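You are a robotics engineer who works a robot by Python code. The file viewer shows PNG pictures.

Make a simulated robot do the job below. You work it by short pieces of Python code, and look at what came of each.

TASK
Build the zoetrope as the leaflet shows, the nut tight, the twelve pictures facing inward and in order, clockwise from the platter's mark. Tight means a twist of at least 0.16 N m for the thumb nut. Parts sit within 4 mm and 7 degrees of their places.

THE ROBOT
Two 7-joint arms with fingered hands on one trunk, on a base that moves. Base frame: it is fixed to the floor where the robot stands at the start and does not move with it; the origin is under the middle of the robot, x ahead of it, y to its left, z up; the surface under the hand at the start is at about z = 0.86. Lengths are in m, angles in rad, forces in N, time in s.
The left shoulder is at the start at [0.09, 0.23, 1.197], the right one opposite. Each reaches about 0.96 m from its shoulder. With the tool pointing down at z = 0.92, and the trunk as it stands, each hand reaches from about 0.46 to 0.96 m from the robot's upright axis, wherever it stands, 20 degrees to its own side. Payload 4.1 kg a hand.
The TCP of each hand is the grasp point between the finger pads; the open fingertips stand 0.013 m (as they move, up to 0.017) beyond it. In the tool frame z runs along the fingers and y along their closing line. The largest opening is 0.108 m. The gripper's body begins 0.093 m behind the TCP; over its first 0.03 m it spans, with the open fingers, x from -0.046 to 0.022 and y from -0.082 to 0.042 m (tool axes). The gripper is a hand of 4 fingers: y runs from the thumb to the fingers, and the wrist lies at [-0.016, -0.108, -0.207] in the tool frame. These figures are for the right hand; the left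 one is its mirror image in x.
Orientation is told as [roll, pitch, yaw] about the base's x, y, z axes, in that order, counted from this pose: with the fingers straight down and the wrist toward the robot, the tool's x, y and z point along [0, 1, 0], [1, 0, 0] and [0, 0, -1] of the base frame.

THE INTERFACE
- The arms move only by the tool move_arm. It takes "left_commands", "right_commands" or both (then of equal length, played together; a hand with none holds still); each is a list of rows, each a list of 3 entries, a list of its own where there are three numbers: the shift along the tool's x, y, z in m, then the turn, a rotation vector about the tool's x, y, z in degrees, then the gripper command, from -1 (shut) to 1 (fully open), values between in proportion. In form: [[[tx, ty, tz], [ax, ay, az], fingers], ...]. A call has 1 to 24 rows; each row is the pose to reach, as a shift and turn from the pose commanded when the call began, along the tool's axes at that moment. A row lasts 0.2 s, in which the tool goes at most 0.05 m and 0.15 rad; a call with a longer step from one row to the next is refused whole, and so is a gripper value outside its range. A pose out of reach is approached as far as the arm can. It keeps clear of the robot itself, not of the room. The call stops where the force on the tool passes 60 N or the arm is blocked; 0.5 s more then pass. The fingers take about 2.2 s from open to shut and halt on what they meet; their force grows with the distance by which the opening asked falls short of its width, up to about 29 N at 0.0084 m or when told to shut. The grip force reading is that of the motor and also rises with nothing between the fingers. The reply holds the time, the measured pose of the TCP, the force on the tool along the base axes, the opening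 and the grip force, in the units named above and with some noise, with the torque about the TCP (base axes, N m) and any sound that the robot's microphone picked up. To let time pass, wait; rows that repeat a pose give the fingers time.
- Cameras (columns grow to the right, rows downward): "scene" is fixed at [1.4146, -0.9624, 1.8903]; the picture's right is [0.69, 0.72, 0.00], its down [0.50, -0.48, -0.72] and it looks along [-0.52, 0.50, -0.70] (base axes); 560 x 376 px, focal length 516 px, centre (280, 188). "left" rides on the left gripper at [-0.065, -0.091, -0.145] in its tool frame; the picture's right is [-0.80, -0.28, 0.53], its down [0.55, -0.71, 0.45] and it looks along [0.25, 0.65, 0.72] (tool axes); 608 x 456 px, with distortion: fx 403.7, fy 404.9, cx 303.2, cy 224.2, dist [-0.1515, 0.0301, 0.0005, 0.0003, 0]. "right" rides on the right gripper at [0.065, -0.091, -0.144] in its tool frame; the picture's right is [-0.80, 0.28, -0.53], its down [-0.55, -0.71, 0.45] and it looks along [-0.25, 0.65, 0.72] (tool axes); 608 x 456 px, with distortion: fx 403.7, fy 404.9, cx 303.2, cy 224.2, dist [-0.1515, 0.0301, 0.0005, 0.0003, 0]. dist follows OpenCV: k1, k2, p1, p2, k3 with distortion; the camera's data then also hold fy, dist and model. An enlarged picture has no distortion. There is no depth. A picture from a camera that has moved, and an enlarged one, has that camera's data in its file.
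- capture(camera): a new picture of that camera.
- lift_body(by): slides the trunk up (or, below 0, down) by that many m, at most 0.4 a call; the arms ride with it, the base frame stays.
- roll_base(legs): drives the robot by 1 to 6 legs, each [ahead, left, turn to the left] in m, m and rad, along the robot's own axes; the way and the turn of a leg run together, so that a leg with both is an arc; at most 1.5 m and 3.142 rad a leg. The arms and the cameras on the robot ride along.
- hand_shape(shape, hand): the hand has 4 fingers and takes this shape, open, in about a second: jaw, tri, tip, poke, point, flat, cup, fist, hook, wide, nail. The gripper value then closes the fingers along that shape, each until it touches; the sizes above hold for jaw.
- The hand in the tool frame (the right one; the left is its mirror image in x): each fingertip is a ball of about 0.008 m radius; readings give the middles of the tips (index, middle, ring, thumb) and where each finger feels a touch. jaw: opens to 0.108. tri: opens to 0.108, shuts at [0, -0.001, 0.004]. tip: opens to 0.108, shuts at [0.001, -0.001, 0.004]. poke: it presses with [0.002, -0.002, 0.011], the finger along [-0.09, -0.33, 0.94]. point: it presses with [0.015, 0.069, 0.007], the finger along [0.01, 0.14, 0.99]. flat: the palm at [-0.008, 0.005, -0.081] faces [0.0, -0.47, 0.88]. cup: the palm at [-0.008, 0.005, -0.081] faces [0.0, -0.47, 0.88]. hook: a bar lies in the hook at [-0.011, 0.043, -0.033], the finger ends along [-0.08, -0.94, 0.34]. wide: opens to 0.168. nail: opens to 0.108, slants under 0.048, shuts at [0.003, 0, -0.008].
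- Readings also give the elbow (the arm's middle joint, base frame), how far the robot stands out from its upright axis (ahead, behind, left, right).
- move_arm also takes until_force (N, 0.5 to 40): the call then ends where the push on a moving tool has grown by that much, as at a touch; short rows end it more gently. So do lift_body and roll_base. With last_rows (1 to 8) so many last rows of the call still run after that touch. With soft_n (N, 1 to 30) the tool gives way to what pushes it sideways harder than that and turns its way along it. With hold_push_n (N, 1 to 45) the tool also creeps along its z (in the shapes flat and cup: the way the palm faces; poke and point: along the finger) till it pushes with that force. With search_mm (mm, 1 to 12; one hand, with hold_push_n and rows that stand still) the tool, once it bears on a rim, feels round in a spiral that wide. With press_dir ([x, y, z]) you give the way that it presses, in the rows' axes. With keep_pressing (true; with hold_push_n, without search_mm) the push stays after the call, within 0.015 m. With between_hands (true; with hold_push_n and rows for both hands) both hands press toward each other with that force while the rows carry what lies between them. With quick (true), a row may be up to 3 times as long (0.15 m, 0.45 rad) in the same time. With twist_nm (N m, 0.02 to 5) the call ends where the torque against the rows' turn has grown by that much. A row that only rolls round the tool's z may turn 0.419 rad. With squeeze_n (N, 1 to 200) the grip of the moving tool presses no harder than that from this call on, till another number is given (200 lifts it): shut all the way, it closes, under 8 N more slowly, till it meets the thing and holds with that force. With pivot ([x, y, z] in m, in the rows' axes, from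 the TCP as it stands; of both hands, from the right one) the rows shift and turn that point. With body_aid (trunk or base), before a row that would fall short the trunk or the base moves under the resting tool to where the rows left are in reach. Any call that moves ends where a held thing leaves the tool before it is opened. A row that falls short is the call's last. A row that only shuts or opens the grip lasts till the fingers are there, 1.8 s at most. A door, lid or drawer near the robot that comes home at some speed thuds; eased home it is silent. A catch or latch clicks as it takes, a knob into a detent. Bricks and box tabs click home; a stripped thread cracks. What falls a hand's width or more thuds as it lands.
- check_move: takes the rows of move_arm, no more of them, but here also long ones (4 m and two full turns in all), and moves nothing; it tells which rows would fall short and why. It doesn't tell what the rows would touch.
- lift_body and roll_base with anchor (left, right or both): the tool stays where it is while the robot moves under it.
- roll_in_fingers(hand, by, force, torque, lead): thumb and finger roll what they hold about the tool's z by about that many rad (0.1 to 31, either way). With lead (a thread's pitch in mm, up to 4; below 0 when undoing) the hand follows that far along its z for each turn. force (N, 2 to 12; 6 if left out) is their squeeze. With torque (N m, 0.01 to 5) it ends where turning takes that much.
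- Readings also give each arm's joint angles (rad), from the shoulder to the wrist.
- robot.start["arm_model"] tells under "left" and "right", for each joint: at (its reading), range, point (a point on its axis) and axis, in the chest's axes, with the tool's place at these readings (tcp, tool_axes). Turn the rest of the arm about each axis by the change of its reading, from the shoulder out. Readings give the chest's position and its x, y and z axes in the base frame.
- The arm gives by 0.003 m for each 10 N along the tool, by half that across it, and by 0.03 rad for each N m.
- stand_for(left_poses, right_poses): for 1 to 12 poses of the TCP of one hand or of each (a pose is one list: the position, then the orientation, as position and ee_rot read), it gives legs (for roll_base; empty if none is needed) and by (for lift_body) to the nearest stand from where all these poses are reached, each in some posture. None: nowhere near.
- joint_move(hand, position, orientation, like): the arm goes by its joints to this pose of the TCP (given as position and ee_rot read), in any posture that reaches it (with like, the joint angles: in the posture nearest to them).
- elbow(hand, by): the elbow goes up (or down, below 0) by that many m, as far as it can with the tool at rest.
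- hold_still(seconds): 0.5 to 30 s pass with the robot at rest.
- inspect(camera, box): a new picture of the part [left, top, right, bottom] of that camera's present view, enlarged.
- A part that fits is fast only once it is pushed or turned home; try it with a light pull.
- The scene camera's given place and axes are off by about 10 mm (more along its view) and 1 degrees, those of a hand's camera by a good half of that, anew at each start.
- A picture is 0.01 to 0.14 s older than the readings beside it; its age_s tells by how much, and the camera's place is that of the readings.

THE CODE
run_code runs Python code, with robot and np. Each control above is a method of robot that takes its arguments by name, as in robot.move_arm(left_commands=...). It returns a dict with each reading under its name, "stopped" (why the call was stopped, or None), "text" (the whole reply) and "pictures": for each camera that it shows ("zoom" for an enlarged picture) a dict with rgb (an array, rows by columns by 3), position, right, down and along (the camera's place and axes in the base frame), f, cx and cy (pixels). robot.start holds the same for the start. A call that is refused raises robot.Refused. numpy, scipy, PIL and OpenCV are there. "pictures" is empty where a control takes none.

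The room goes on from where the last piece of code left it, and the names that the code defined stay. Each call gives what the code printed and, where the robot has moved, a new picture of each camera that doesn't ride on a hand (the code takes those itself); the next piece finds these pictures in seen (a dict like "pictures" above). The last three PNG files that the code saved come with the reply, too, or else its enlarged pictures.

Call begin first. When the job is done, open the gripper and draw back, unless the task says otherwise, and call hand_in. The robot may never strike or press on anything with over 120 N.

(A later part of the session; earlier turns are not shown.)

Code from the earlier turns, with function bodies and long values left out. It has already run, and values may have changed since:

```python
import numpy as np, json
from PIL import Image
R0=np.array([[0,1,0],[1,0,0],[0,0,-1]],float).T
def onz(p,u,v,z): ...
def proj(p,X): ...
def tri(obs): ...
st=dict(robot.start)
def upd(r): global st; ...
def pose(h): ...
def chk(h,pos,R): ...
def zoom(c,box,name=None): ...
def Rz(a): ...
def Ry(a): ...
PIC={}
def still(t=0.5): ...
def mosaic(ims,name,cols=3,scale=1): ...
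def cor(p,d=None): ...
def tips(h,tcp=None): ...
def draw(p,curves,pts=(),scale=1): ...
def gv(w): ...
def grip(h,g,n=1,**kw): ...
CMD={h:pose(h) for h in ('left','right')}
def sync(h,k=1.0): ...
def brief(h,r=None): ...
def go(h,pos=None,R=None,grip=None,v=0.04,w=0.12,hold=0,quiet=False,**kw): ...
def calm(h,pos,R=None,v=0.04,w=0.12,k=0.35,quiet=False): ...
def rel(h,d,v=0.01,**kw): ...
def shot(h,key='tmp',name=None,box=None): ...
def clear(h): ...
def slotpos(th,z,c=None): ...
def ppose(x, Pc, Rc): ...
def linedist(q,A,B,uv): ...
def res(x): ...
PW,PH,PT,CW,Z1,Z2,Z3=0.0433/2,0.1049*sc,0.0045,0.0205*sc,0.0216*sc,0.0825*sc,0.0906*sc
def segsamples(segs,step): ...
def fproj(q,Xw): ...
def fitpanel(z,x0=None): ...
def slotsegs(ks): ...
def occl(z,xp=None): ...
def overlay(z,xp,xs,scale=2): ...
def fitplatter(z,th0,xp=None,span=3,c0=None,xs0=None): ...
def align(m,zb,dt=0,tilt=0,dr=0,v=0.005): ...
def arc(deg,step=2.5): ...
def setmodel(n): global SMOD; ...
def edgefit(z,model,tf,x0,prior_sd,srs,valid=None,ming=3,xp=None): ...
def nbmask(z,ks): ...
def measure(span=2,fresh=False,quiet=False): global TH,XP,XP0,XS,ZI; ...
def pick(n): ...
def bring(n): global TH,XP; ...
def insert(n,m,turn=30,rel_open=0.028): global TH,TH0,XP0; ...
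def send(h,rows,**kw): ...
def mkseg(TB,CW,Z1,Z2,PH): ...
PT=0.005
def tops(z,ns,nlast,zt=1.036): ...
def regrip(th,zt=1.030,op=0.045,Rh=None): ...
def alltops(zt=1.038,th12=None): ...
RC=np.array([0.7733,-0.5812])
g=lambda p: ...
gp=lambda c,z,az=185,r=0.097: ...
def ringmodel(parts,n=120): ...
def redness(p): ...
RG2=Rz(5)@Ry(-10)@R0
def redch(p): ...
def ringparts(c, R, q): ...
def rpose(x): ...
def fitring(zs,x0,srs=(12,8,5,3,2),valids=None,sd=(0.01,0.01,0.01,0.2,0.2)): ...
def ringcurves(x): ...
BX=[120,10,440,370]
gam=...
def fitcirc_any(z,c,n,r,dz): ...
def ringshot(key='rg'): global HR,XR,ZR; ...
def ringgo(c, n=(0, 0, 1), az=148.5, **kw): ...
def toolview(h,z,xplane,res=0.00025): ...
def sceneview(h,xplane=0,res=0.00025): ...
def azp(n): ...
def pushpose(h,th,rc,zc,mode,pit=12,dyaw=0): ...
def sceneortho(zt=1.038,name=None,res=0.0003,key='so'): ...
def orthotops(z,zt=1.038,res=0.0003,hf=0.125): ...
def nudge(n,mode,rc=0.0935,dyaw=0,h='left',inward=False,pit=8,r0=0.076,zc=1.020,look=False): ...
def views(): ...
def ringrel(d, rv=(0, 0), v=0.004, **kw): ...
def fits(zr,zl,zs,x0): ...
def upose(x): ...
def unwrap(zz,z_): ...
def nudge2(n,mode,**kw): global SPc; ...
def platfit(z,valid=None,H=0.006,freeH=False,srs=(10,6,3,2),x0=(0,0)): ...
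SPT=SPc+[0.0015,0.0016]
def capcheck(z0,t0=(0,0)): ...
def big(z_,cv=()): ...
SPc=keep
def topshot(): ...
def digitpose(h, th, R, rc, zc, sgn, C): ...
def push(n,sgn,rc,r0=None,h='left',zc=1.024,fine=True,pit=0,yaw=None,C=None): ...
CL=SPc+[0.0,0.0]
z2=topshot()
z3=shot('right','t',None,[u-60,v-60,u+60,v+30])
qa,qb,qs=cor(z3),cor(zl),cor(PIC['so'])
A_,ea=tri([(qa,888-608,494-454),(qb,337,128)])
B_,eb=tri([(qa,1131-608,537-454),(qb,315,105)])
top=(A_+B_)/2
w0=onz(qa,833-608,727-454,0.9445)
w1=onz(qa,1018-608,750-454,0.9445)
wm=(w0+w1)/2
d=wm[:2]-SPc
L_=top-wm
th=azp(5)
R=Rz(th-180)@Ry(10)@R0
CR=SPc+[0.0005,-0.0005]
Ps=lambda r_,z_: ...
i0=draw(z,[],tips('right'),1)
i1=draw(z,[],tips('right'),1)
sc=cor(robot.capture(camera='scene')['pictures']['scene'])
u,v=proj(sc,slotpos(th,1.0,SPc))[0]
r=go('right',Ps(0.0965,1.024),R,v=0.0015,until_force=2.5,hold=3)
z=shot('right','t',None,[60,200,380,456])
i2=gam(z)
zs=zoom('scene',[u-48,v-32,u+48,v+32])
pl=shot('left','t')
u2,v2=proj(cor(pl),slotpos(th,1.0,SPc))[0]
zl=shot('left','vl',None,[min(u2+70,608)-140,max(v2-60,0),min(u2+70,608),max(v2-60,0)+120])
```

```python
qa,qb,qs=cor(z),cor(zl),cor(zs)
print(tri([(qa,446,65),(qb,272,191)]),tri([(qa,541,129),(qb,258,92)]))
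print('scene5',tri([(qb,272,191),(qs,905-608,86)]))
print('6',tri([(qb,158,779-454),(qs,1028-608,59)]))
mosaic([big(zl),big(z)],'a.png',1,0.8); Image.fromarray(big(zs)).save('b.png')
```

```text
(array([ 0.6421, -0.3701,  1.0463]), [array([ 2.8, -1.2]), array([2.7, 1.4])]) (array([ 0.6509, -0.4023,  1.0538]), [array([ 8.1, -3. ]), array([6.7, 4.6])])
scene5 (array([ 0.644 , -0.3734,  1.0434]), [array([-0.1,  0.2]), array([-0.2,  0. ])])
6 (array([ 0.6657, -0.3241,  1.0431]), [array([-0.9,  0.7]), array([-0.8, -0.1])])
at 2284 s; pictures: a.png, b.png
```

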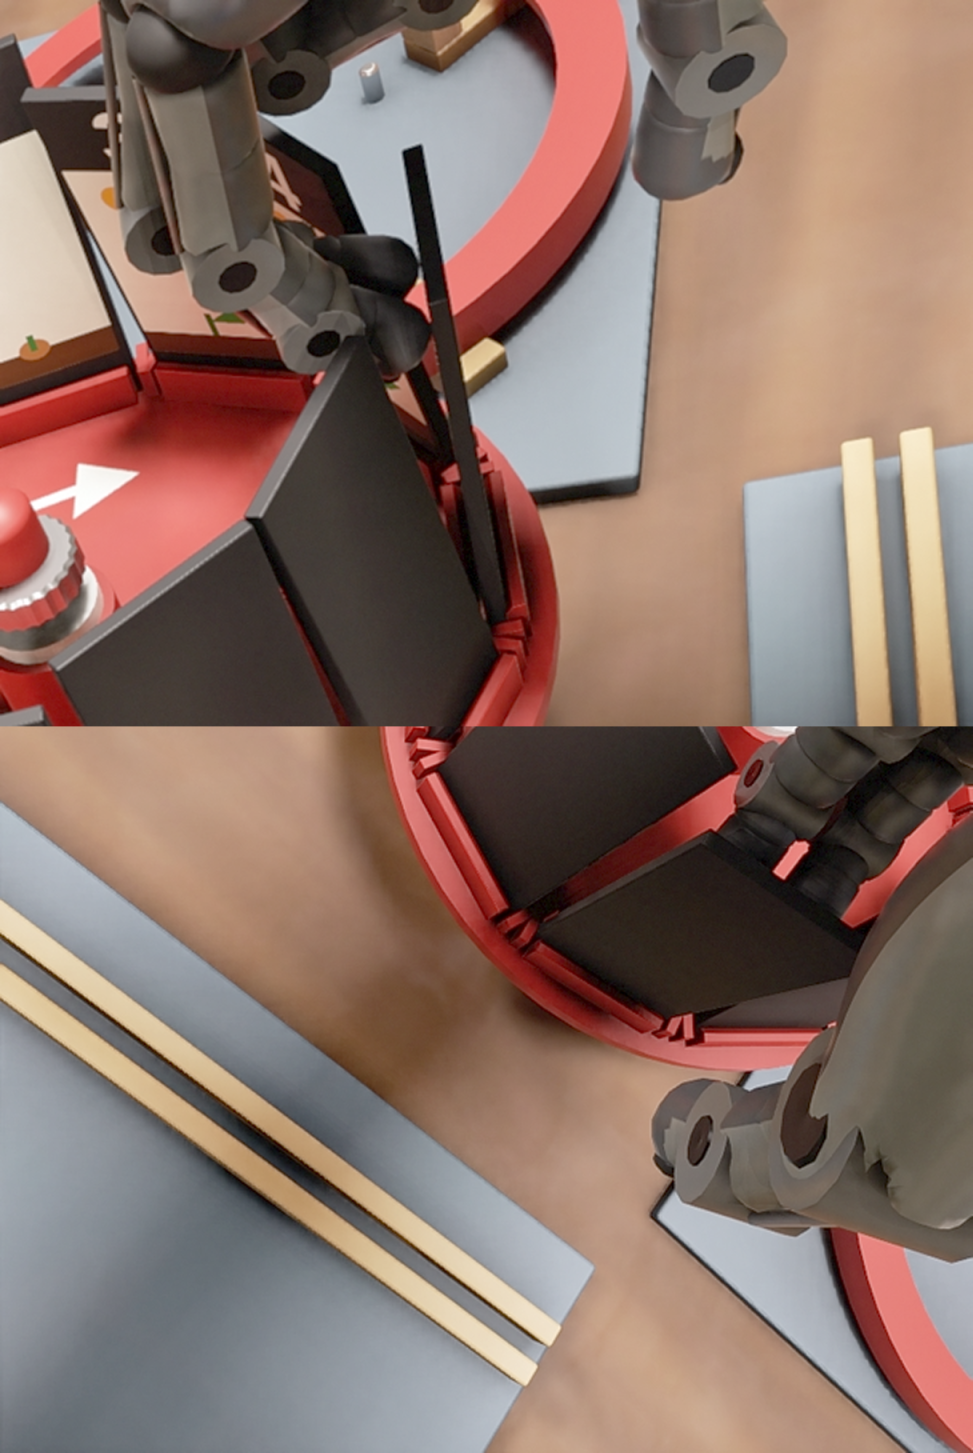

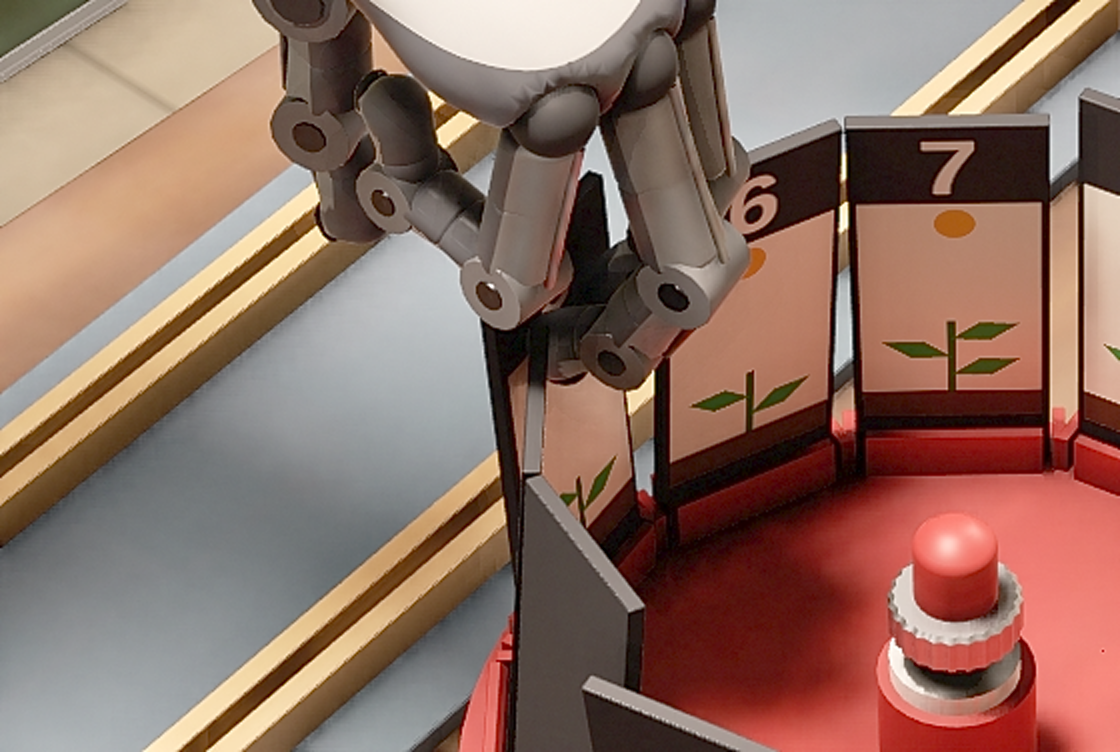

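```python
YAWH={'left':{9:-91,8:-71,7:-41,6:-11,10:31,11:15,12:-11,1:-41,2:-66},'right':{5:19,4:49,3:66}}
def push(n,sgn,rc,r0=None,zc=1.026,pit=0,yaw=None,h=None):
    h=h or ('left' if n in YAWH['left'] else 'right'); C=CL if h=='left' else CR
    th=azp(n); R=Rz(YAWH[h][n] if yaw is None else yaw)@Ry(pit)@R0; t0=st['time']
    r0=(0.076 if sgn>0 else 0.118) if r0 is None else r0
    Ps=[digitpose(h,th,R,r_,z_,sgn,C) for r_,z_ in[(r0,1.074),(r0,zc),(rc-sgn*0.005,zc),(rc,zc),(rc-sgn*0.014,zc),(rc-sgn*0.014,1.074)]]
    T=np.array(st[h+'_fingertips'])[[0,1,3]]@R.T; thumb_in=(R[:,1]@Rz(th)[:,0])>0; idle=[0,1] if thumb_in==(sgn>0) else [2]
    for P in (Ps[1],Ps[3]):
        rr=np.linalg.norm((P+T[idle])[:,:2]-C,axis=1); assert (rr.min()>0.121 if sgn>0 else rr.max()<0.073),('idle digit',n,rr)
    P0=CMD[h][0]
    if P0[2]<1.072: go(h,[P0[0],P0[1],1.085],None,v=0.015,quiet=True)
    c=chk(h,Ps[3],R); assert 'every row is in reach' in c['text'],c['text']
    r=go(h,Ps[0],R,v=0.025,w=0.12,hold=1,quiet=True); assert not r['stopped'] and 'short' not in r['text']
    if h=='left' and clear('left')[0]<0.10:
        upd(robot.elbow(hand='left',by=0.06)); print('  elbow up',clear('left')[0]); assert clear('left')[0]>0.09
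    sync(h,0.4)
    r=go(h,Ps[1],R,v=0.005,until_force=3,quiet=True); assert not r['stopped'],'touch on descent'
    r=go(h,Ps[2],R,v=0.003,hold=2,until_force=3,quiet=True); assert not r['stopped'],'touch on push'; sync(h,0.7)
    r=go(h,Ps[3],R,v=0.001,hold=3,quiet=True); e_=(pose(h)[0]-Ps[3])@Rz(th)[:,0]; F=st[h+'_contact_force']
    if sgn<0 and e_>0.0012:
        r=go(h,Ps[3]-0.7*e_*Rz(th)[:,0],R,v=0.001,hold=3,quiet=True); e_=(pose(h)[0]-Ps[3])@Rz(th)[:,0]
    r=go(h,Ps[4],R,v=0.004,quiet=True)
    r=go(h,Ps[5],R,v=0.016,quiet=True)
    print(n,h,'radial err mm',round(e_*1000,1),'F',F,'dt',round(st['time']-t0,1))
r=go('right',Ps(0.1008,1.024),R,v=0.001,hold=3)
r=go('right',Ps(0.088,1.024),R,v=0.003,quiet=True); r=go('right',Ps(0.088,1.08),R,v=0.012,quiet=True)
grip('right',gv(0.048),1)
push(4,+1,0.1010); push(3,+1,0.1010)
r=go('right',[0.68,-0.60,1.15],Rz(30)@R0,v=0.035,quiet=True)
for n in (6,7,9): push(n,+1,0.1010)
r=go('left',[0.68,-0.12,1.19],Rz(-45)@R0,v=0.035,quiet=True)
Image.fromarray(sceneortho(1.043)).save('a.png')
```

```text
r t 2285.8 p [ 0.6302 -0.3995  1.0321] d [ 0.2  1.8 -0.4] rot [0.002 0.175 0.335] F [-0.1 -0.6  0.1] T [ 0.    0.02 -0.01] w 0.0411 gf 0.0
4 right radial err mm 1.6 F [0.2, -0.6, 0.5] dt 10.5
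3 right radial err mm 1.2 F [0.6, -0.3, 0.4] dt 10.0
6 left radial err mm -0.3 F [-0.2, 0.7, 0.3] dt 12.8
7 left radial err mm -0.4 F [0.6, 0.0, 1.3] dt 10.1
9 left radial err mm -2.1 F [0.2, -0.1, 0.5] dt 11.2
at 2348 s; pictures: scene, a.png
```

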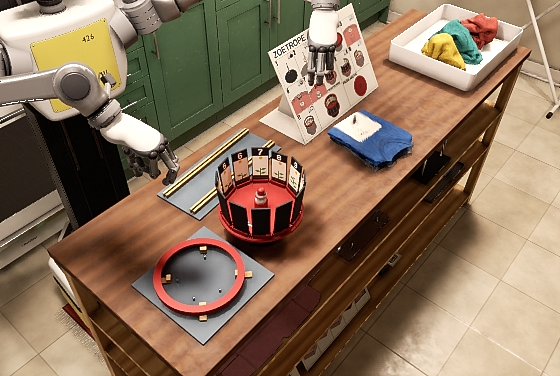

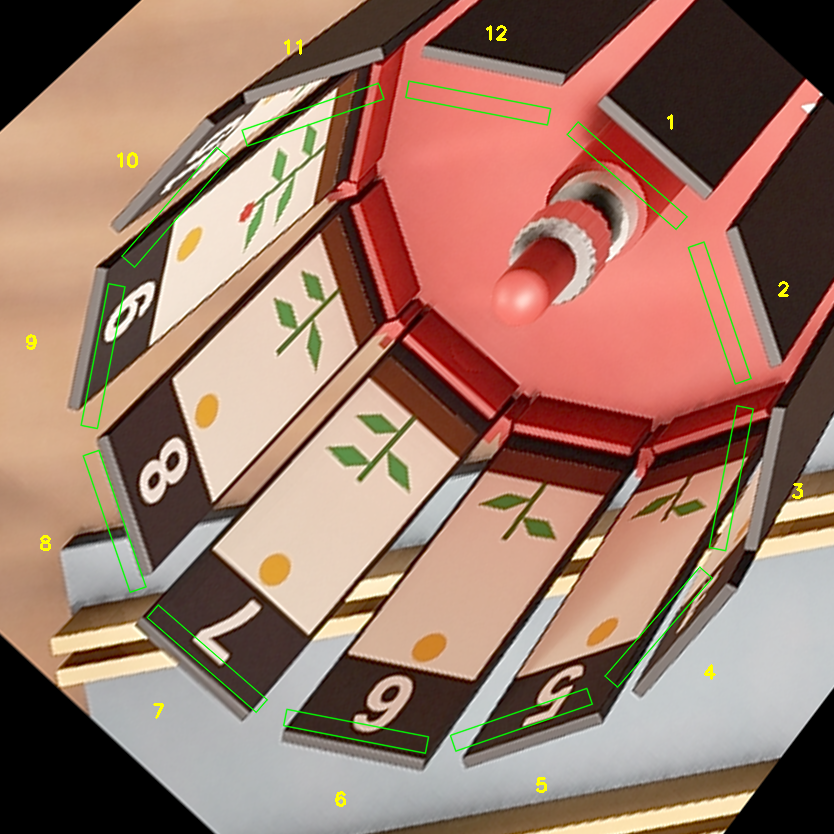

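```python
push(9,+1,0.1032,r0=0.086); push(7,+1,0.1028,r0=0.086); push(6,+1,0.1022,r0=0.086)
r=go('left',[0.68,-0.12,1.19],Rz(-45)@R0,v=0.035,quiet=True)
for n in (3,4,5): push(n,-1,0.0960,r0=0.119)
r=go('right',[0.67,-0.59,1.12],Rz(10)@R0,v=0.035,quiet=True)
r=go('right',gp(RC,0.96,r=0.0975),RG2,v=0.03,quiet=True)
for n in (2,1,12,11,10,6,7,9): push(n,-1,0.0960,r0=0.120)
r=go('left',[0.72,-0.20,1.17],None,v=0.03,quiet=True)
r=go('left',[0.752,-0.115,1.222],Rz(-68)@Ry(-5)@R0,v=0.03,quiet=True)
Image.fromarray(sceneortho(1.0415)).save('a.png')
```

```text
9 left radial err mm -0.0 F [-0.3, -0.1, -0.4] dt 10.2
7 left radial err mm -0.8 F [0.1, 0.2, 0.1] dt 9.7
6 left radial err mm -0.6 F [0.1, 0.9, 0.4] dt 10.2
3 right radial err mm 0.1 F [0.1, -1.1, 0.6] dt 11.9
4 right radial err mm -0.8 F [-0.1, -0.7, -0.1] dt 10.1
5 right radial err mm -1.5 F [0.1, -0.3, -0.7] dt 10.2
2 left radial err mm 0.1 F [0.5, 0.3, -0.9] dt 13.0
1 left radial err mm 0.1 F [0.0, -0.4, 0.3] dt 9.8
12 left radial err mm 0.6 F [0.4, 0.4, -0.5] dt 10.1
11 left radial err mm -0.1 F [-0.4, 0.2, -0.6] dt 11.2
Traceback (most recent call last):
  File "code196", line 6, in <module>
    for n in (2,1,12,11,10,6,7,9): push(n,-1,0.0960,r0=0.120)
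                                   ~~~~^^^^^^^^^^^^^^^^^^^^^^
  File "code195", line 9, in push
    rr=np.linalg.norm((P+T[idle])[:,:2]-C,axis=1); assert (rr.min()>0.121 if sgn>0 else rr.max()<0.073),('idle digit',n,rr)
                                                           ^^^^^^^^^^^^^^^^^^^^^^^^^^^^^^^^^^^^^^^^^^^
AssertionError: ('idle digit', 10, array([0.0761]))
at 2461 s; pictures: scene
```

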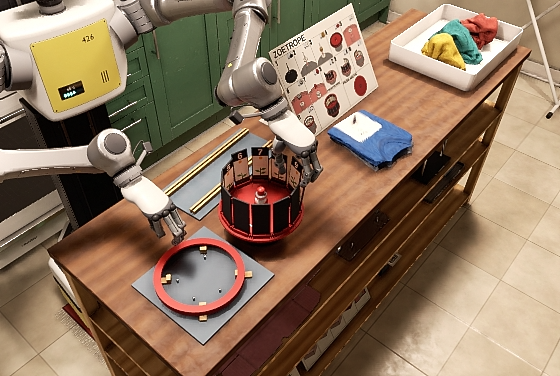

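```python
push(10,-1,0.0962,r0=0.117,yaw=36)
for n in (6,7,9): push(n,-1,0.0960,r0=0.118)
r=go('left',[0.72,-0.20,1.17],None,v=0.03,quiet=True)
r=go('left',[0.752,-0.115,1.222],Rz(-68)@Ry(-5)@R0,v=0.03,quiet=True)
Image.fromarray(sceneortho(1.0415)).save('a.png')
```

```text
10 left radial err mm 0.3 F [1.1, -0.6, 0.7] dt 9.7
6 left radial err mm -0.2 F [0.4, -1.0, -0.2] dt 10.7
7 left radial err mm -0.3 F [0.0, 0.4, 0.3] dt 11.4
9 left radial err mm -1.1 F [0.6, -0.3, 0.3] dt 11.4
at 2507 s; pictures: scene, a.png
```

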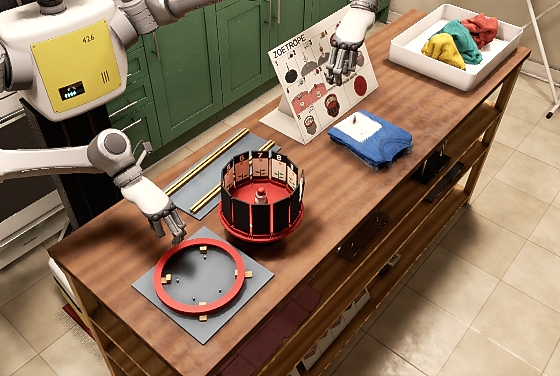

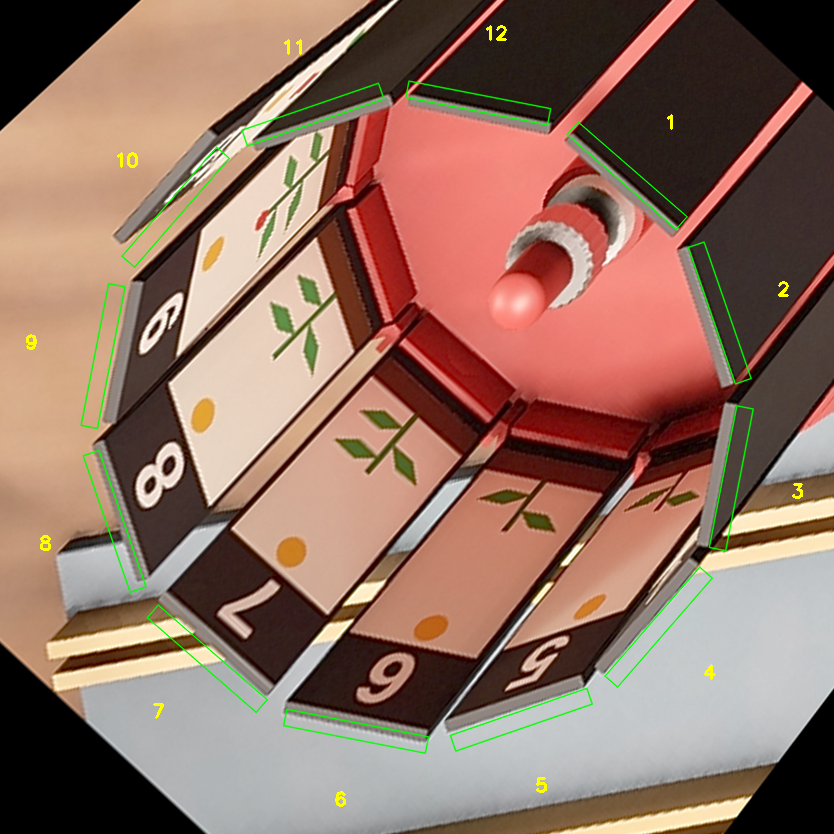

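```python
push(10,-1,0.0946,r0=0.117,yaw=36)
r=go('left',[0.74,-0.20,1.17],Rz(-10)@R0,v=0.035,w=0.14,quiet=True)
r=go('left',[0.752,-0.115,1.222],Rz(-68)@Ry(-5)@R0,v=0.035,w=0.14,quiet=True)
grip('right',gv(0.039),1)
r=calm('right',gp(RC,0.93,r=0.0975),RG2,v=0.02,k=0.5)
z=shot('right','rg1',None,BX); Pc,Rc=z['ctcp']
xi,e=fitring([z],[*RC,0.8924,0,0],valids=[occl(z)],sd=(0.01,0.01,0.0005,0.003,0.003)); print(xi,e,Pc)
assert e[1]>150 and np.linalg.norm(xi[:2]-RC)<0.008
t=gp(xi,0.925,r=0.0975)-Pc; P=CMD['right'][0]
r=go('right',[P[0]+t[0],P[1]+t[1],0.8903],None,v=0.004,until_force=3,hold=2)
z=shot('right','rg5',None,BX); XR,e=fitring([z],[*xi[:3],0,0],valids=[occl(z)]); Pc,Rc=z['ctcp']; print('rest',XR,e,Rc.T@(XR[:3]-Pc))
Image.fromarray(draw(z,ringcurves(XR),tips('right'),1)).save('b.png')
Image.fromarray(sceneortho(1.0415)).save('a.png')
```

```text
10 left radial err mm -0.3 F [0.1, 0.0, 0.9] dt 12.5
r t 2526.7 p [ 0.6757 -0.5892  0.9294] d [-0.5  0.5 -0.6] rot [ 0.002 -0.172  0.086] F [-0.2 -0.5  0.3] T [0.01 0.01 0.  ] w 0.0373 gf 0.0
[ 0.7712 -0.5819  0.8917 -0.0035 -0.001 ] (212, 209, 0.27) [ 0.6755 -0.5898  0.9287]
r t 2529.3 p [ 0.6734 -0.5903  0.8912] d [-1.2 -0.2  0.9] rot [ 0.002 -0.172  0.086] F [-0.5  0.5 -0.1] T [-0.01  0.03  0.05] w 0.0373 gf 0.0
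rest [ 0.7738 -0.5817  0.8916 -0.0053 -0.0086] (201, 201, 0.28) [0.0015 0.099  0.0166]
at 2529 s; pictures: scene, b.png, a.png
```

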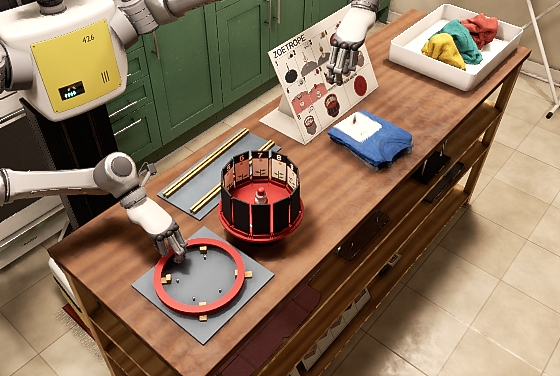

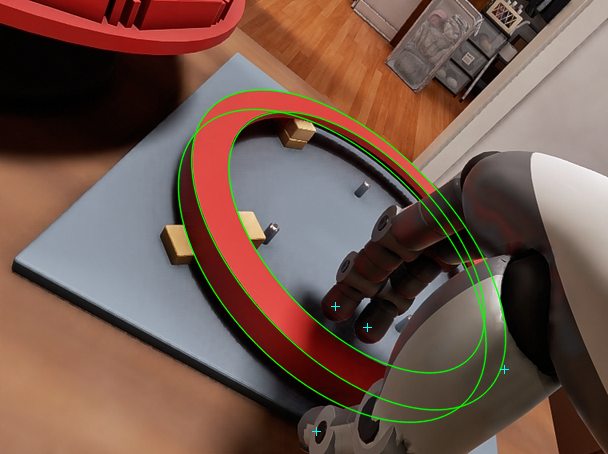

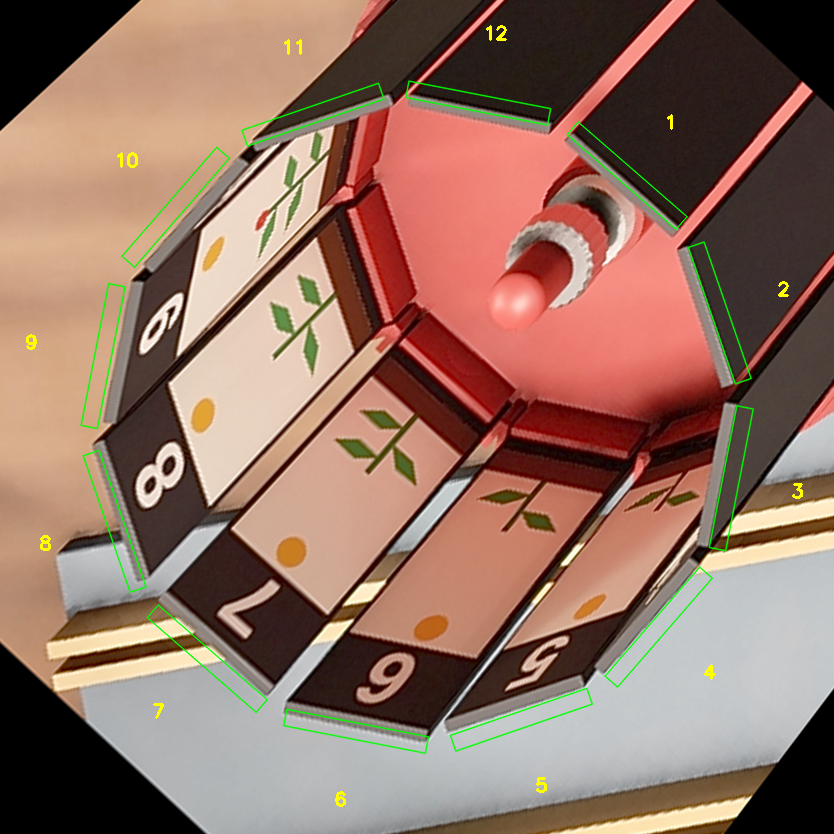

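```python
r=send('right',[[[0,0,0],[0,0,0],-1]]*4,squeeze_n=25); brief('right'); print(r.get('right_touch'))
assert r['right_gripper_force']>20
r=rel('right',[0,-0.002,0.02],v=0.005,until_force=5,hold=2)
HR=(np.array([0.002,0.0985,0.0155]),np.array([-0.005,0.168,-0.986]))
z=shot('right','rg',None,[20,10,440,440]); Pc,Rc=z['ctcp']; n=Rc@HR[1]
XR,e=fitring([z],[*(Pc+Rc@HR[0]),-n[1],n[0]],srs=(12,8,5,3,2),valids=[occl(z)],sd=(0.004,0.004,0.004,0.05,0.05)); c_,R_=rpose(XR); HR=(Rc.T@(c_-Pc),Rc.T@R_[:,2]); print(e,HR); assert e[1]>170
r=rel('right',[-0.005,-0.02,0.05],v=0.015,quiet=True)
r=rel('right',[0,0,0.17],v=0.03,quiet=True)
AZ=169
r=ringgo([*SPT,1.12],az=AZ,v=0.03,hold=1,quiet=True); sync('right',0.5); z=ringshot()
r=ringgo([*SPT,1.082],az=AZ,v=0.012,hold=2); sync('right',0.5); z=ringshot()
d=np.array([*SPT,1.067])-XR[:3]
r=ringrel(d,-np.degrees(XR[3:]),hold=3); print(st['right_joint angles'])
zr,zl,zs,xs_=capcheck(1.067)
```

```text
r t 2531.4 p [ 0.6734 -0.5902  0.8912] d [-1.2 -0.1  0.9] rot [ 0.003 -0.172  0.086] F [-0.8  0.2  0.3] T [ 0.03  0.04 -0.05] w 0.007 gf 24.4
[[0.0098, 0.0058, 0.0037], [-0.0085, 0.0061, 0.0026], None, [-0.0004, -0.0103, 0.0044]]
r t 2533.3 p [ 0.6738 -0.5911  0.9091] d [-0.8  1.  -1.2] rot [ 0.001 -0.172  0.086] F [-0.1 -0.9  0.1] T [-0.03  0.07 -0.01] w 0.0075 gf 25.0
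(210, 210, 0.25) (array([0.0055, 0.0969, 0.0163]), array([ 0.0341,  0.1609, -0.9864]))
ring c-SP [2.  8.8] z 1.1215 tilt [-0.67 -0.76] (154, 117, 0.54) hand [11.2 96.5 14. ] [ 0.038  0.149 -0.988]
r t 2540.7 p [ 0.6451 -0.3396  1.0801] d [-1.6  1.4 -0.9] rot [ 0.041 -0.152 -0.316] F [0.  0.4 0.2] T [0.04 0.06 0.01] w 0.0079 gf 25.4
ring c-SP [ 0.9 -2.6] z 1.079 tilt [-1.46 -0.52] (118, 101, 0.29) hand [ 5.4 96.8 15.7] [ 0.062  0.136 -0.989]
r t 2542.4 p [ 0.6472 -0.3357  1.0708] d [0.6 0.4 0.7] rot [ 0.058 -0.134 -0.318] F [-0.7  0.3 -0.1] T [0.01 0.03 0.01] w 0.0067 gf 24.8
[1.906, 0.337, -1.552, 1.693, 1.166, -1.578, 2.107]
right [-0.9  9.6] 1.0712 [ 3.57 -1.37] (210, 207, 0.25)
left [-0.6  9.1] 1.0745 [ 3.59 -1.32] (369, 349, 0.25)
scene [-5.5 12.8] 1.066 [ 3.62 -1.07] (390, 365, 0.26)
image right = azimuth -121 ring [-0.9  9.6]
image right = azimuth -163 ring [-0.6  9.1]
image right = azimuth 48 ring [0.2 7.8]
at 2542 s; pictures: scene, a.png, b.png
```

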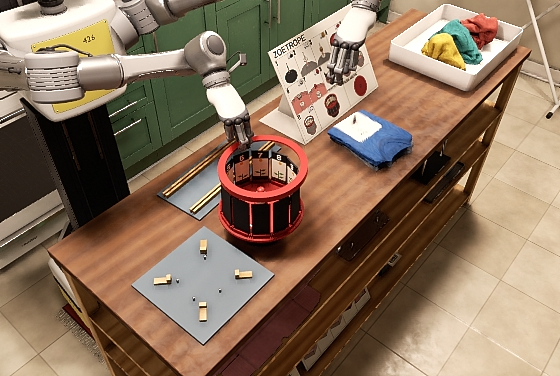

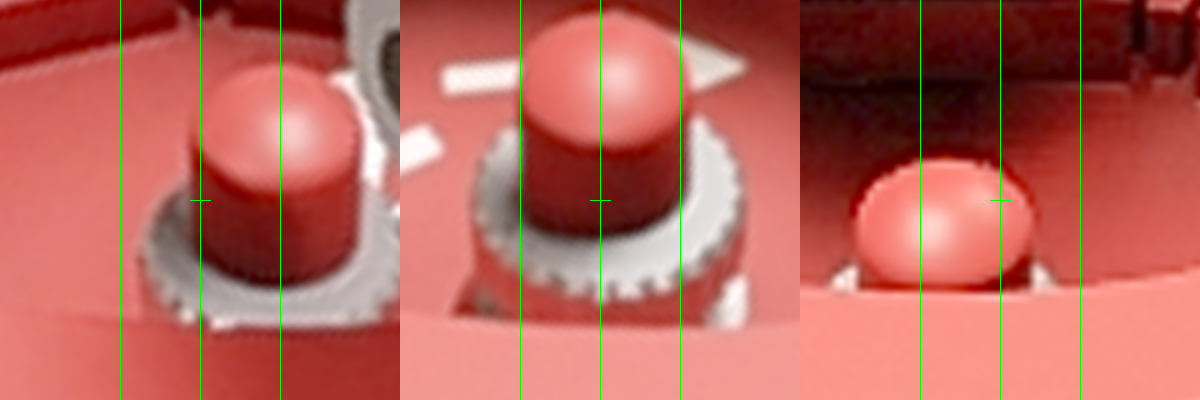

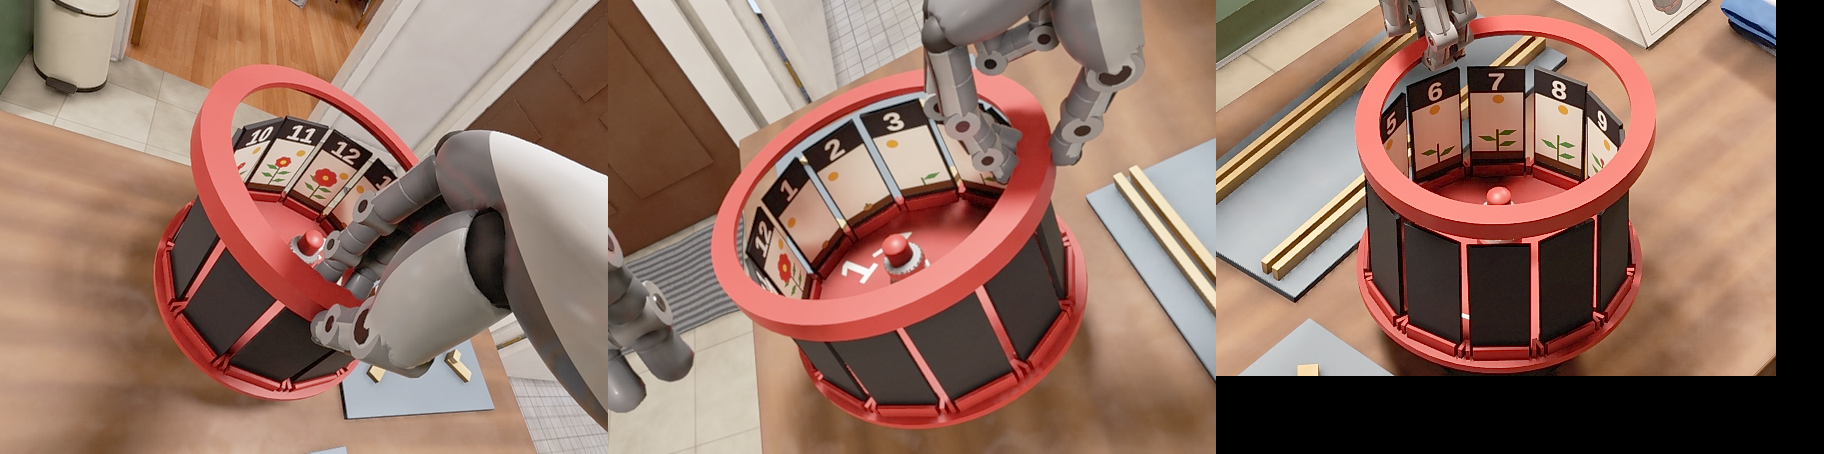

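```python
def sethr(zr,x):
    global HR
    Pc,Rc=zr['ctcp']; c_,R_=rpose(x); HR=(Rc.T@(c_-Pc),Rc.T@R_[:,2]); print('in hand',(HR[0]*1000).round(1),HR[1].round(3))
sethr(zr,xs_[0])
r=ringrel([0.0025,-0.0102,-0.005],(-3.6,1.35),hold=3); print(st['right_touch'],st['right_fingertips'])
zr,zl,zs,xs_=capcheck(1.067); sethr(zr,xs_[0])
```

```text
in hand [14.7 94.3 11.2] [-0.01   0.13  -0.991]
r t 2544.3 p [ 0.65   -0.3461  1.0672] d [1.  0.3 0.8] rot [-0.009 -0.131 -0.308] F [ 0.  -0.9 -1.2] T [ 0.04  0.07 -0.02] w 0.008 gf 24.3
[[0.0063, 0.0058, 0.0042], [-0.0113, 0.0045, 0.0033], None, [-0.0001, -0.0106, 0.0042]] [[0.0072, 0.0099, 0.0056], [-0.0113, 0.0096, 0.0036], [-0.0272, -0.0054, -0.0708], [-0.0003, -0.0154, 0.0031]]
right [  0.4 -14.8] 1.0654 [-0.34  0.92] (183, 175, 0.27)
left [  5.  -22.3] 1.0492 [-7.88 -4.38] (220, 123, 0.91)
scene [-15.2  -1.9] 1.0534 [-3.53  0.3 ] (261, 190, 0.57)
image right = azimuth -127 ring [  0.4 -14.8]
image right = azimuth -164 ring [  5.  -22.3]
image right = azimuth 50 ring [-15.   -5.2]
in hand [ 0.4 95.4 12.5] [ 0.001  0.142 -0.99 ]
at 2544 s; pictures: scene, a.png, b.png
```

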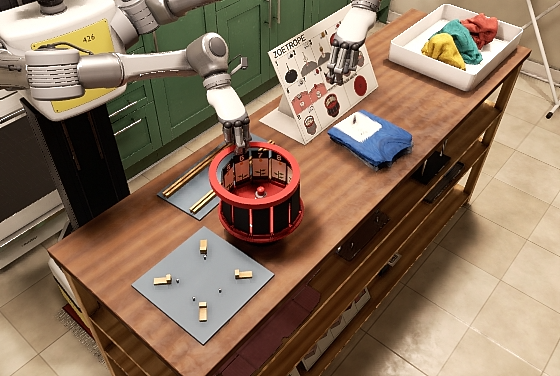

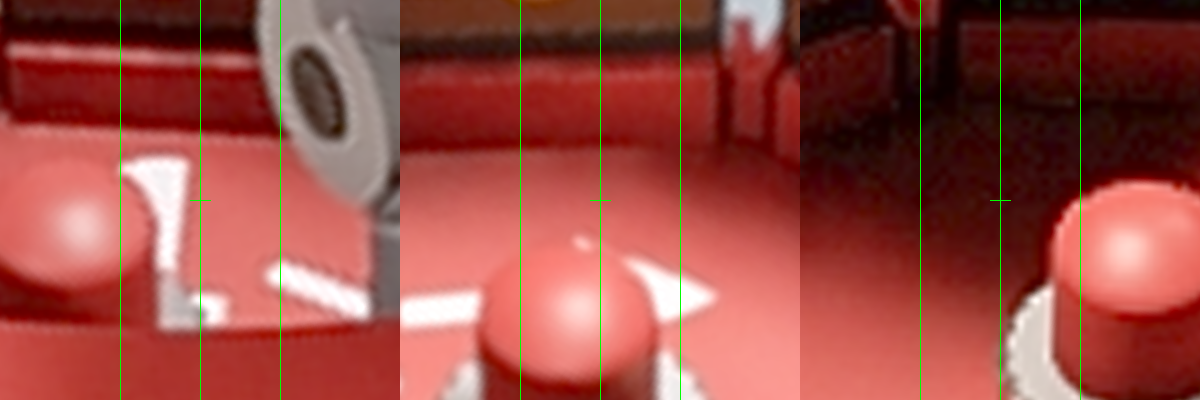

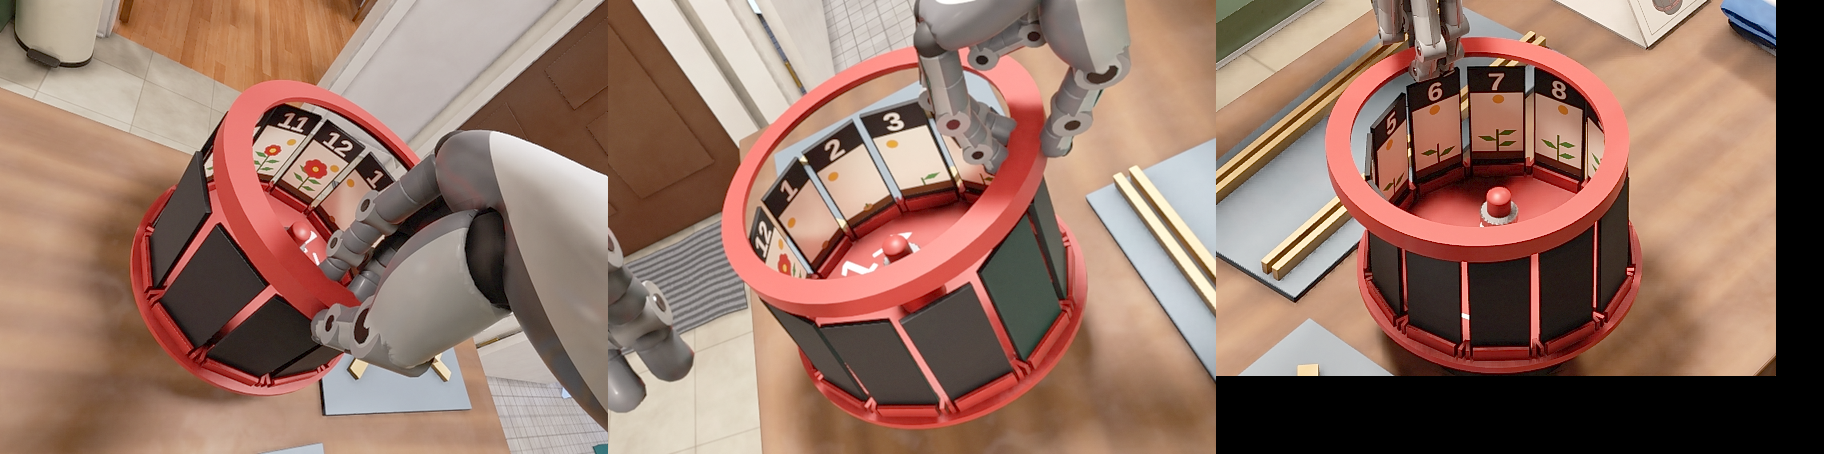

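```python
r=rel('right',[0,0,0.05],v=0.012,hold=1)
def ringfull(quiet=False):
    global XR,HR
    z=shot('right','rg',None,[20,10,440,440]); Pc,Rc=z['ctcp']; n=Rc@HR[1]; best=None
    for dx in (0,-0.008,0.008):
        x,e=fitring([z],[*(Pc+Rc@(HR[0]+[dx,0,0])),-n[1],n[0]],srs=(14,8,5,3,2),valids=[occl(z)],sd=(0.006,0.006,0.004,0.05,0.05))
        if best is None or e[1]>best[1][1]: best=(x,e)
        if e[1]>185: break
    XR,e=best; c_,R_=rpose(XR); HR=(Rc.T@(c_-Pc),Rc.T@R_[:,2])
    print(st['time'],'ring c-SP',((XR[:2]-SPc)*1000).round(1),'z',XR[2].round(4),'tilt',np.degrees(XR[3:]).round(2),e,'hand',(HR[0]*1000).round(1),HR[1].round(3),'w',st['right_gripper_width'],st['right_gripper_force'])
    return z
for i in range(4): z=ringfull(); still(0.5)
r=ringgo([0.765,-0.60,1.12],az=185,v=0.03,quiet=True); z=ringfull()
r=ringgo([RC[0]+0.001,RC[1]-0.018,0.98],az=185,v=0.02,quiet=True); z=ringfull()
r=ringgo([RC[0]+0.001,RC[1]-0.008,0.912],az=185,v=0.012,hold=2); sync('right',0.5); z=ringfull(); print(XR[:2]-RC)
Image.fromarray(draw(z,ringcurves(XR)[:2],[],1)).save('b.png')
Image.fromarray(sceneortho(1.0415)).save('a.png')
```

```text
r t 2546.0 p [ 0.6494 -0.3474  1.116 ] d [ 0.4 -1.  -0.4] rot [-0.009 -0.13  -0.308] F [ 0.4 -0.2 -1.2] T [-0.01  0.05  0.  ] w 0.007 gf 24.7
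2546.0 ring c-SP [ 4.9 -9.7] z 1.1157 tilt [-1.15  0.31] (193, 188, 0.25) hand [ 6.4 98.2 14.2] [ 0.011  0.128 -0.992] w 0.007 24.7
2546.5 ring c-SP [ 4.9 -9.1] z 1.1157 tilt [-1.13  0.17] (196, 191, 0.25) hand [ 6.9 98.3 14.2] [ 0.01   0.126 -0.992] w 0.007 24.3
2547.0 ring c-SP [ 5.1 -9.2] z 1.1156 tilt [-1.14  0.17] (195, 190, 0.25) hand [ 6.9 98.4 14.2] [ 0.01   0.126 -0.992] w 0.007 25.0
2547.6 ring c-SP [ 5.  -9.1] z 1.1157 tilt [-1.14  0.18] (196, 189, 0.25) hand [ 6.9 98.3 14.1] [ 0.01   0.126 -0.992] w 0.007 25.4
2551.1 ring c-SP [  22.3 -239.8] z 1.1185 tilt [1.14 1.16] (210, 210, 0.25) hand [ 5.2 96.9 14.8] [-0.011  0.144 -0.99 ] w 0.0079 25.0
2553.2 ring c-SP [  32.7 -238.6] z 0.9791 tilt [0.46 0.25] (213, 213, 0.25) hand [ 5.1 96.9 15.3] [-0.012  0.148 -0.989] w 0.0079 24.6
r t 2556.1 p [ 0.6762 -0.5977  0.912 ] d [-0.3  0.1 -0.9] rot [-0.005 -0.146  0.037] F [ 1.  -0.3  0.6] T [-0.01  0.09  0.02] w 0.0082 gf 25.2
2556.1 ring c-SP [  31.1 -221.1] z 0.9114 tilt [-0.56  0.2 ] (220, 220, 0.27) hand [12.5 94.9 14.5] [-0.001  0.152 -0.988] w 0.0082 25.2
[-0.0007 -0.0012]
at 2556 s; pictures: scene, b.png, a.png
```

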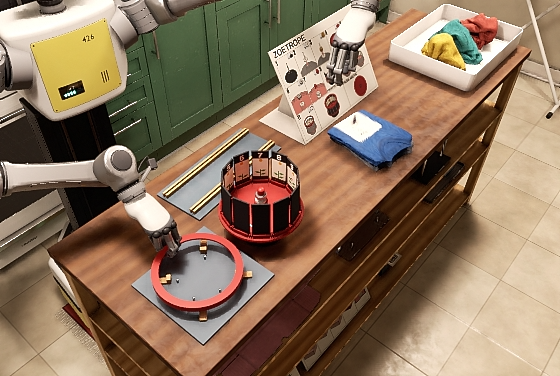

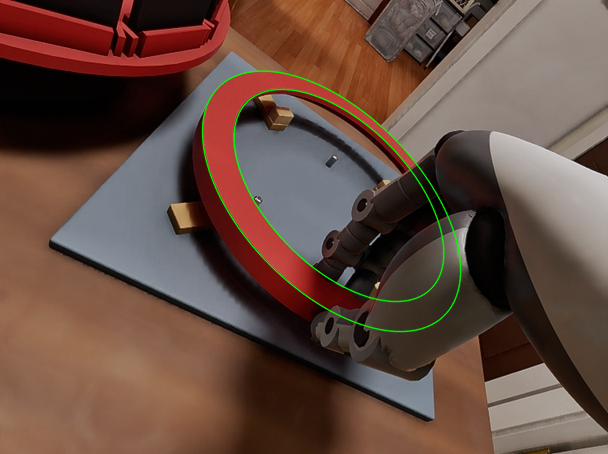

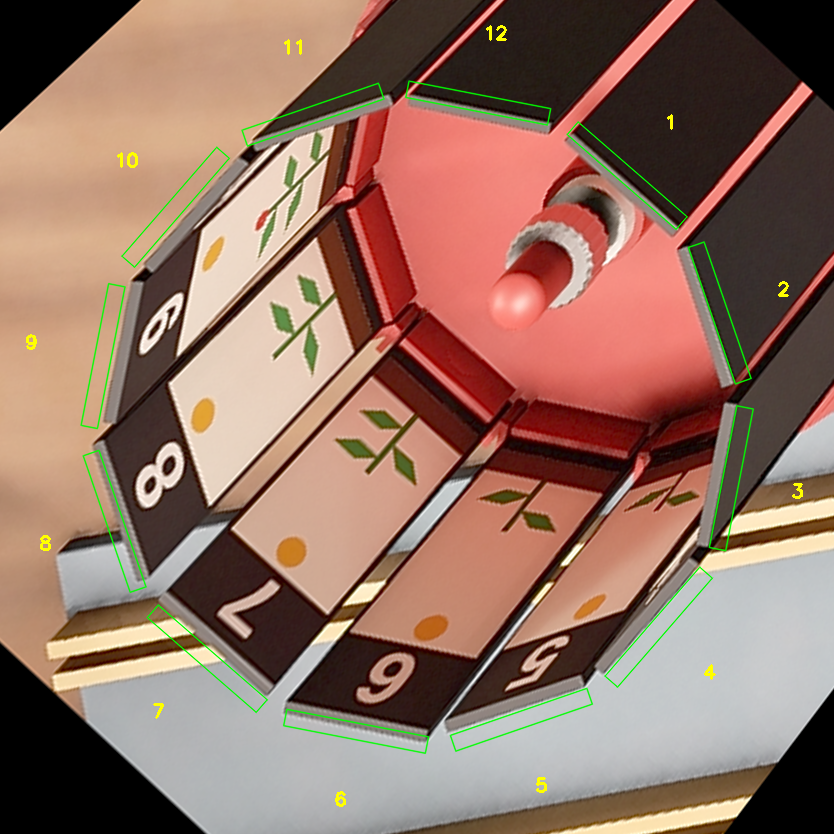

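```python
r=ringrel([0,0,-0.019],v=0.002,until_force=3,hold=2)
r=grip('right',gv(0.036),2)
r=go('right',CMD['right'][0]+[0,0,0.03],None,v=0.01,quiet=True)
r=calm('right',gp(RC,0.92,r=0.0975),RG2,v=0.01,k=0.6)
z=shot('right','rg1',None,BX); Pc,Rc=z['ctcp']
xi,e=fitring([z],[*RC,0.8924,0,0],srs=(16,10,5,3,2),valids=[occl(z)],sd=(0.01,0.01,0.0005,0.003,0.003)); print(xi,e,Pc)
assert e[1]>150 and np.linalg.norm(xi[:2]-RC)<0.009
t=gp(xi,0.925,r=0.0985)-Pc; P=CMD['right'][0]
r=go('right',[P[0]+t[0],P[1]+t[1],0.8895],None,v=0.004,until_force=3,hold=2)
for it in range(3):
    z=shot('right','rg5',None,BX); XR,e=fitring([z],[*xi[:3],0,0],valids=[occl(z)]); Pc,Rc=z['ctcp']; ih=Rc.T@(XR[:3]-Pc); print('rest',XR,e,ih)
    d=ih-[0.0015,0.0997,0.0143]
    if abs(d[2])<0.0006 and abs(d[:2]).max()<0.0015: break
    r=go('right',CMD['right'][0]+Rc@d*0.8,None,v=0.001,hold=3,quiet=True)
r=send('right',[[[0,0,0],[0,0,0],-1]]*4,squeeze_n=25); brief('right'); print(r.get('right_touch'),r['right_fingertips'])
r=rel('right',[0,-0.002,0.02],v=0.005,until_force=5,hold=2)
HR=(np.array([0.003,0.0985,0.0150]),np.array([-0.005,0.168,-0.986])); z=ringfull()
for d in ([0,-0.02,0.02],[0,0.012,0],[-0.012,0,0],[0.012,-0.012,0.02]):
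    rel('right',d,v=0.008,hold=2,quiet=True); z=ringfull()
Image.fromarray(draw(z,ringcurves(XR)[:2],[],1)).save('b.png')
```

```text
r t 2559.0 p [ 0.6777 -0.5987  0.8936] d [ 1.4 -1.   0.2] rot [-0.005 -0.146  0.037] F [ 0.6  0.3 -0.3] T [-0.01  0.04  0.02] w 0.008 gf 25.4
r t 2563.0 p [ 0.677  -0.5902  0.9215] d [ 0.8 -0.5  1.5] rot [-0.002 -0.179  0.088] F [ 0.2  0.6 -1. ] T [-0.01  0.03  0.05] w 0.0369 gf 0.0
[ 0.7714 -0.5819  0.8925 -0.0019 -0.0053] (213, 212, 0.44) [ 0.6768 -0.5893  0.9213]
r t 2565.2 p [ 0.6741 -0.5923  0.8907] d [ 0.9 -1.1  1.2] rot [-0.002 -0.179  0.088] F [ 0.  -0.7 -0.6] T [-0.04  0.    0.01] w 0.0369 gf 0.1
rest [ 0.7737 -0.5819  0.8916 -0.0064 -0.0071] (202, 202, 0.27) [0.0023 0.0987 0.0169]
rest [ 0.7735 -0.582   0.8904 -0.0035 -0.0077] (198, 196, 0.25) [0.0008 0.1006 0.0142]
r t 2568.8 p [ 0.6716 -0.5912  0.8879] d [-1.1 -0.5  0.6] rot [-0.002 -0.179  0.087] F [-1.7 -0.4  0.5] T [ 0.01 -0.04 -0.06] w 0.0061 gf 25.1
[[0.0126, 0.018, -0.0269], None, None, [0.0004, -0.0052, -0.0233]] [[0.0094, 0.0082, 0.0025], [-0.0125, -0.0061, -0.0029], [-0.0268, -0.0059, -0.0674], [0.0028, 0.0, -0.0015]]
r t 2570.7 p [ 0.6729 -0.5933  0.9067] d [ 0.2 -0.6 -0.6] rot [-0.002 -0.179  0.089] F [-0.1  0.1 -0.9] T [0.   0.02 0.05] w 0.0 gf 24.9
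2570.7 ring c-SP [  12.2 -214.5] z 0.907 tilt [9.99 4.9 ] (104, 63, 0.7) hand [10.5 80.7 13.8] [-0.181  0.244 -0.953] w 0.0 24.9
2572.4 ring c-SP [  11.6 -221.7] z 0.932 tilt [ 2.02 10.39] (51, 37, 0.59) hand [23.3 81.2  9.6] [-0.053  0.348 -0.936] w 0.0 25.2
2573.7 ring c-SP [  11.3 -199.1] z 0.9286 tilt [ 4.96 14.86] (100, 61, 0.68) hand [34.3 82.3 13.9] [-0.111  0.414 -0.904] w 0.0 25.2
2575.0 ring c-SP [   1.9 -196.2] z 0.9266 tilt [ 5.45 14.44] (109, 69, 0.69) hand [37.5 84.  15.3] [-0.119  0.407 -0.906] w 0.0 25.0
2576.7 ring c-SP [   9.1 -214.7] z 0.9417 tilt [ 9.04 25.16] (117, 72, 0.73) hand [31.5 78.6 20.5] [-0.19   0.56  -0.806] w 0.0 24.8
at 2577 s; pictures: scene, b.png
```

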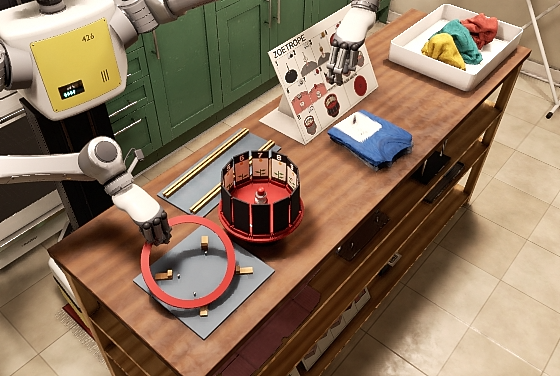

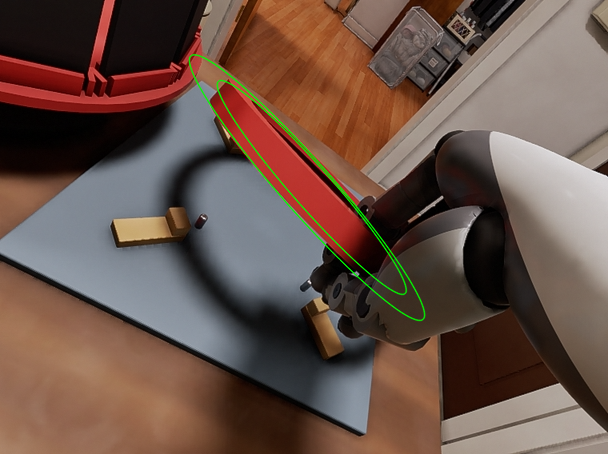

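```python
zs=zoom('scene',[120,195,290,345]); zr=shot('right','t',None,[60,10,440,400]); pl=shot('left','t'); u,v=proj(cor(pl),[*RC,0.92])[0]; print(u,v)
zl=shot('left','t',None,[max(u-100,0),max(v-70,0),min(u+100,608),max(v-70,0)+150])
print(pose('right'),st['right_touch'],st['right_fingertips'],st['right_contact_force'],st['right_torque'])
Image.fromarray(big(zs)).save('a.png'); Image.fromarray(big(zr)).save('b.png'); Image.fromarray(big(zl)).save('c.png')
```

```text
415.45501999288206 112.44337216140511
(array([ 0.6729, -0.6127,  0.9484]), array([[-0.0899,  0.9802,  0.1763],
       [ 0.996 ,  0.0885,  0.0159],
       [ 0.    ,  0.1771, -0.9842]])) [[0.0115, 0.0166, -0.036], [-0.011, 0.0132, -0.0289], [-0.0275, 0.0074, -0.0356], [0.0015, -0.0057, -0.0305]] [[0.01, 0.0067, 0.0056], [-0.0109, -0.0089, -0.0015], [-0.0272, -0.0056, -0.0712], [0.0028, 0.0022, 0.0]] [1.0, -0.9, -2.0] [-0.07, 0.04, -0.05]
at 2577 s; pictures: a.png, b.png, c.png
```

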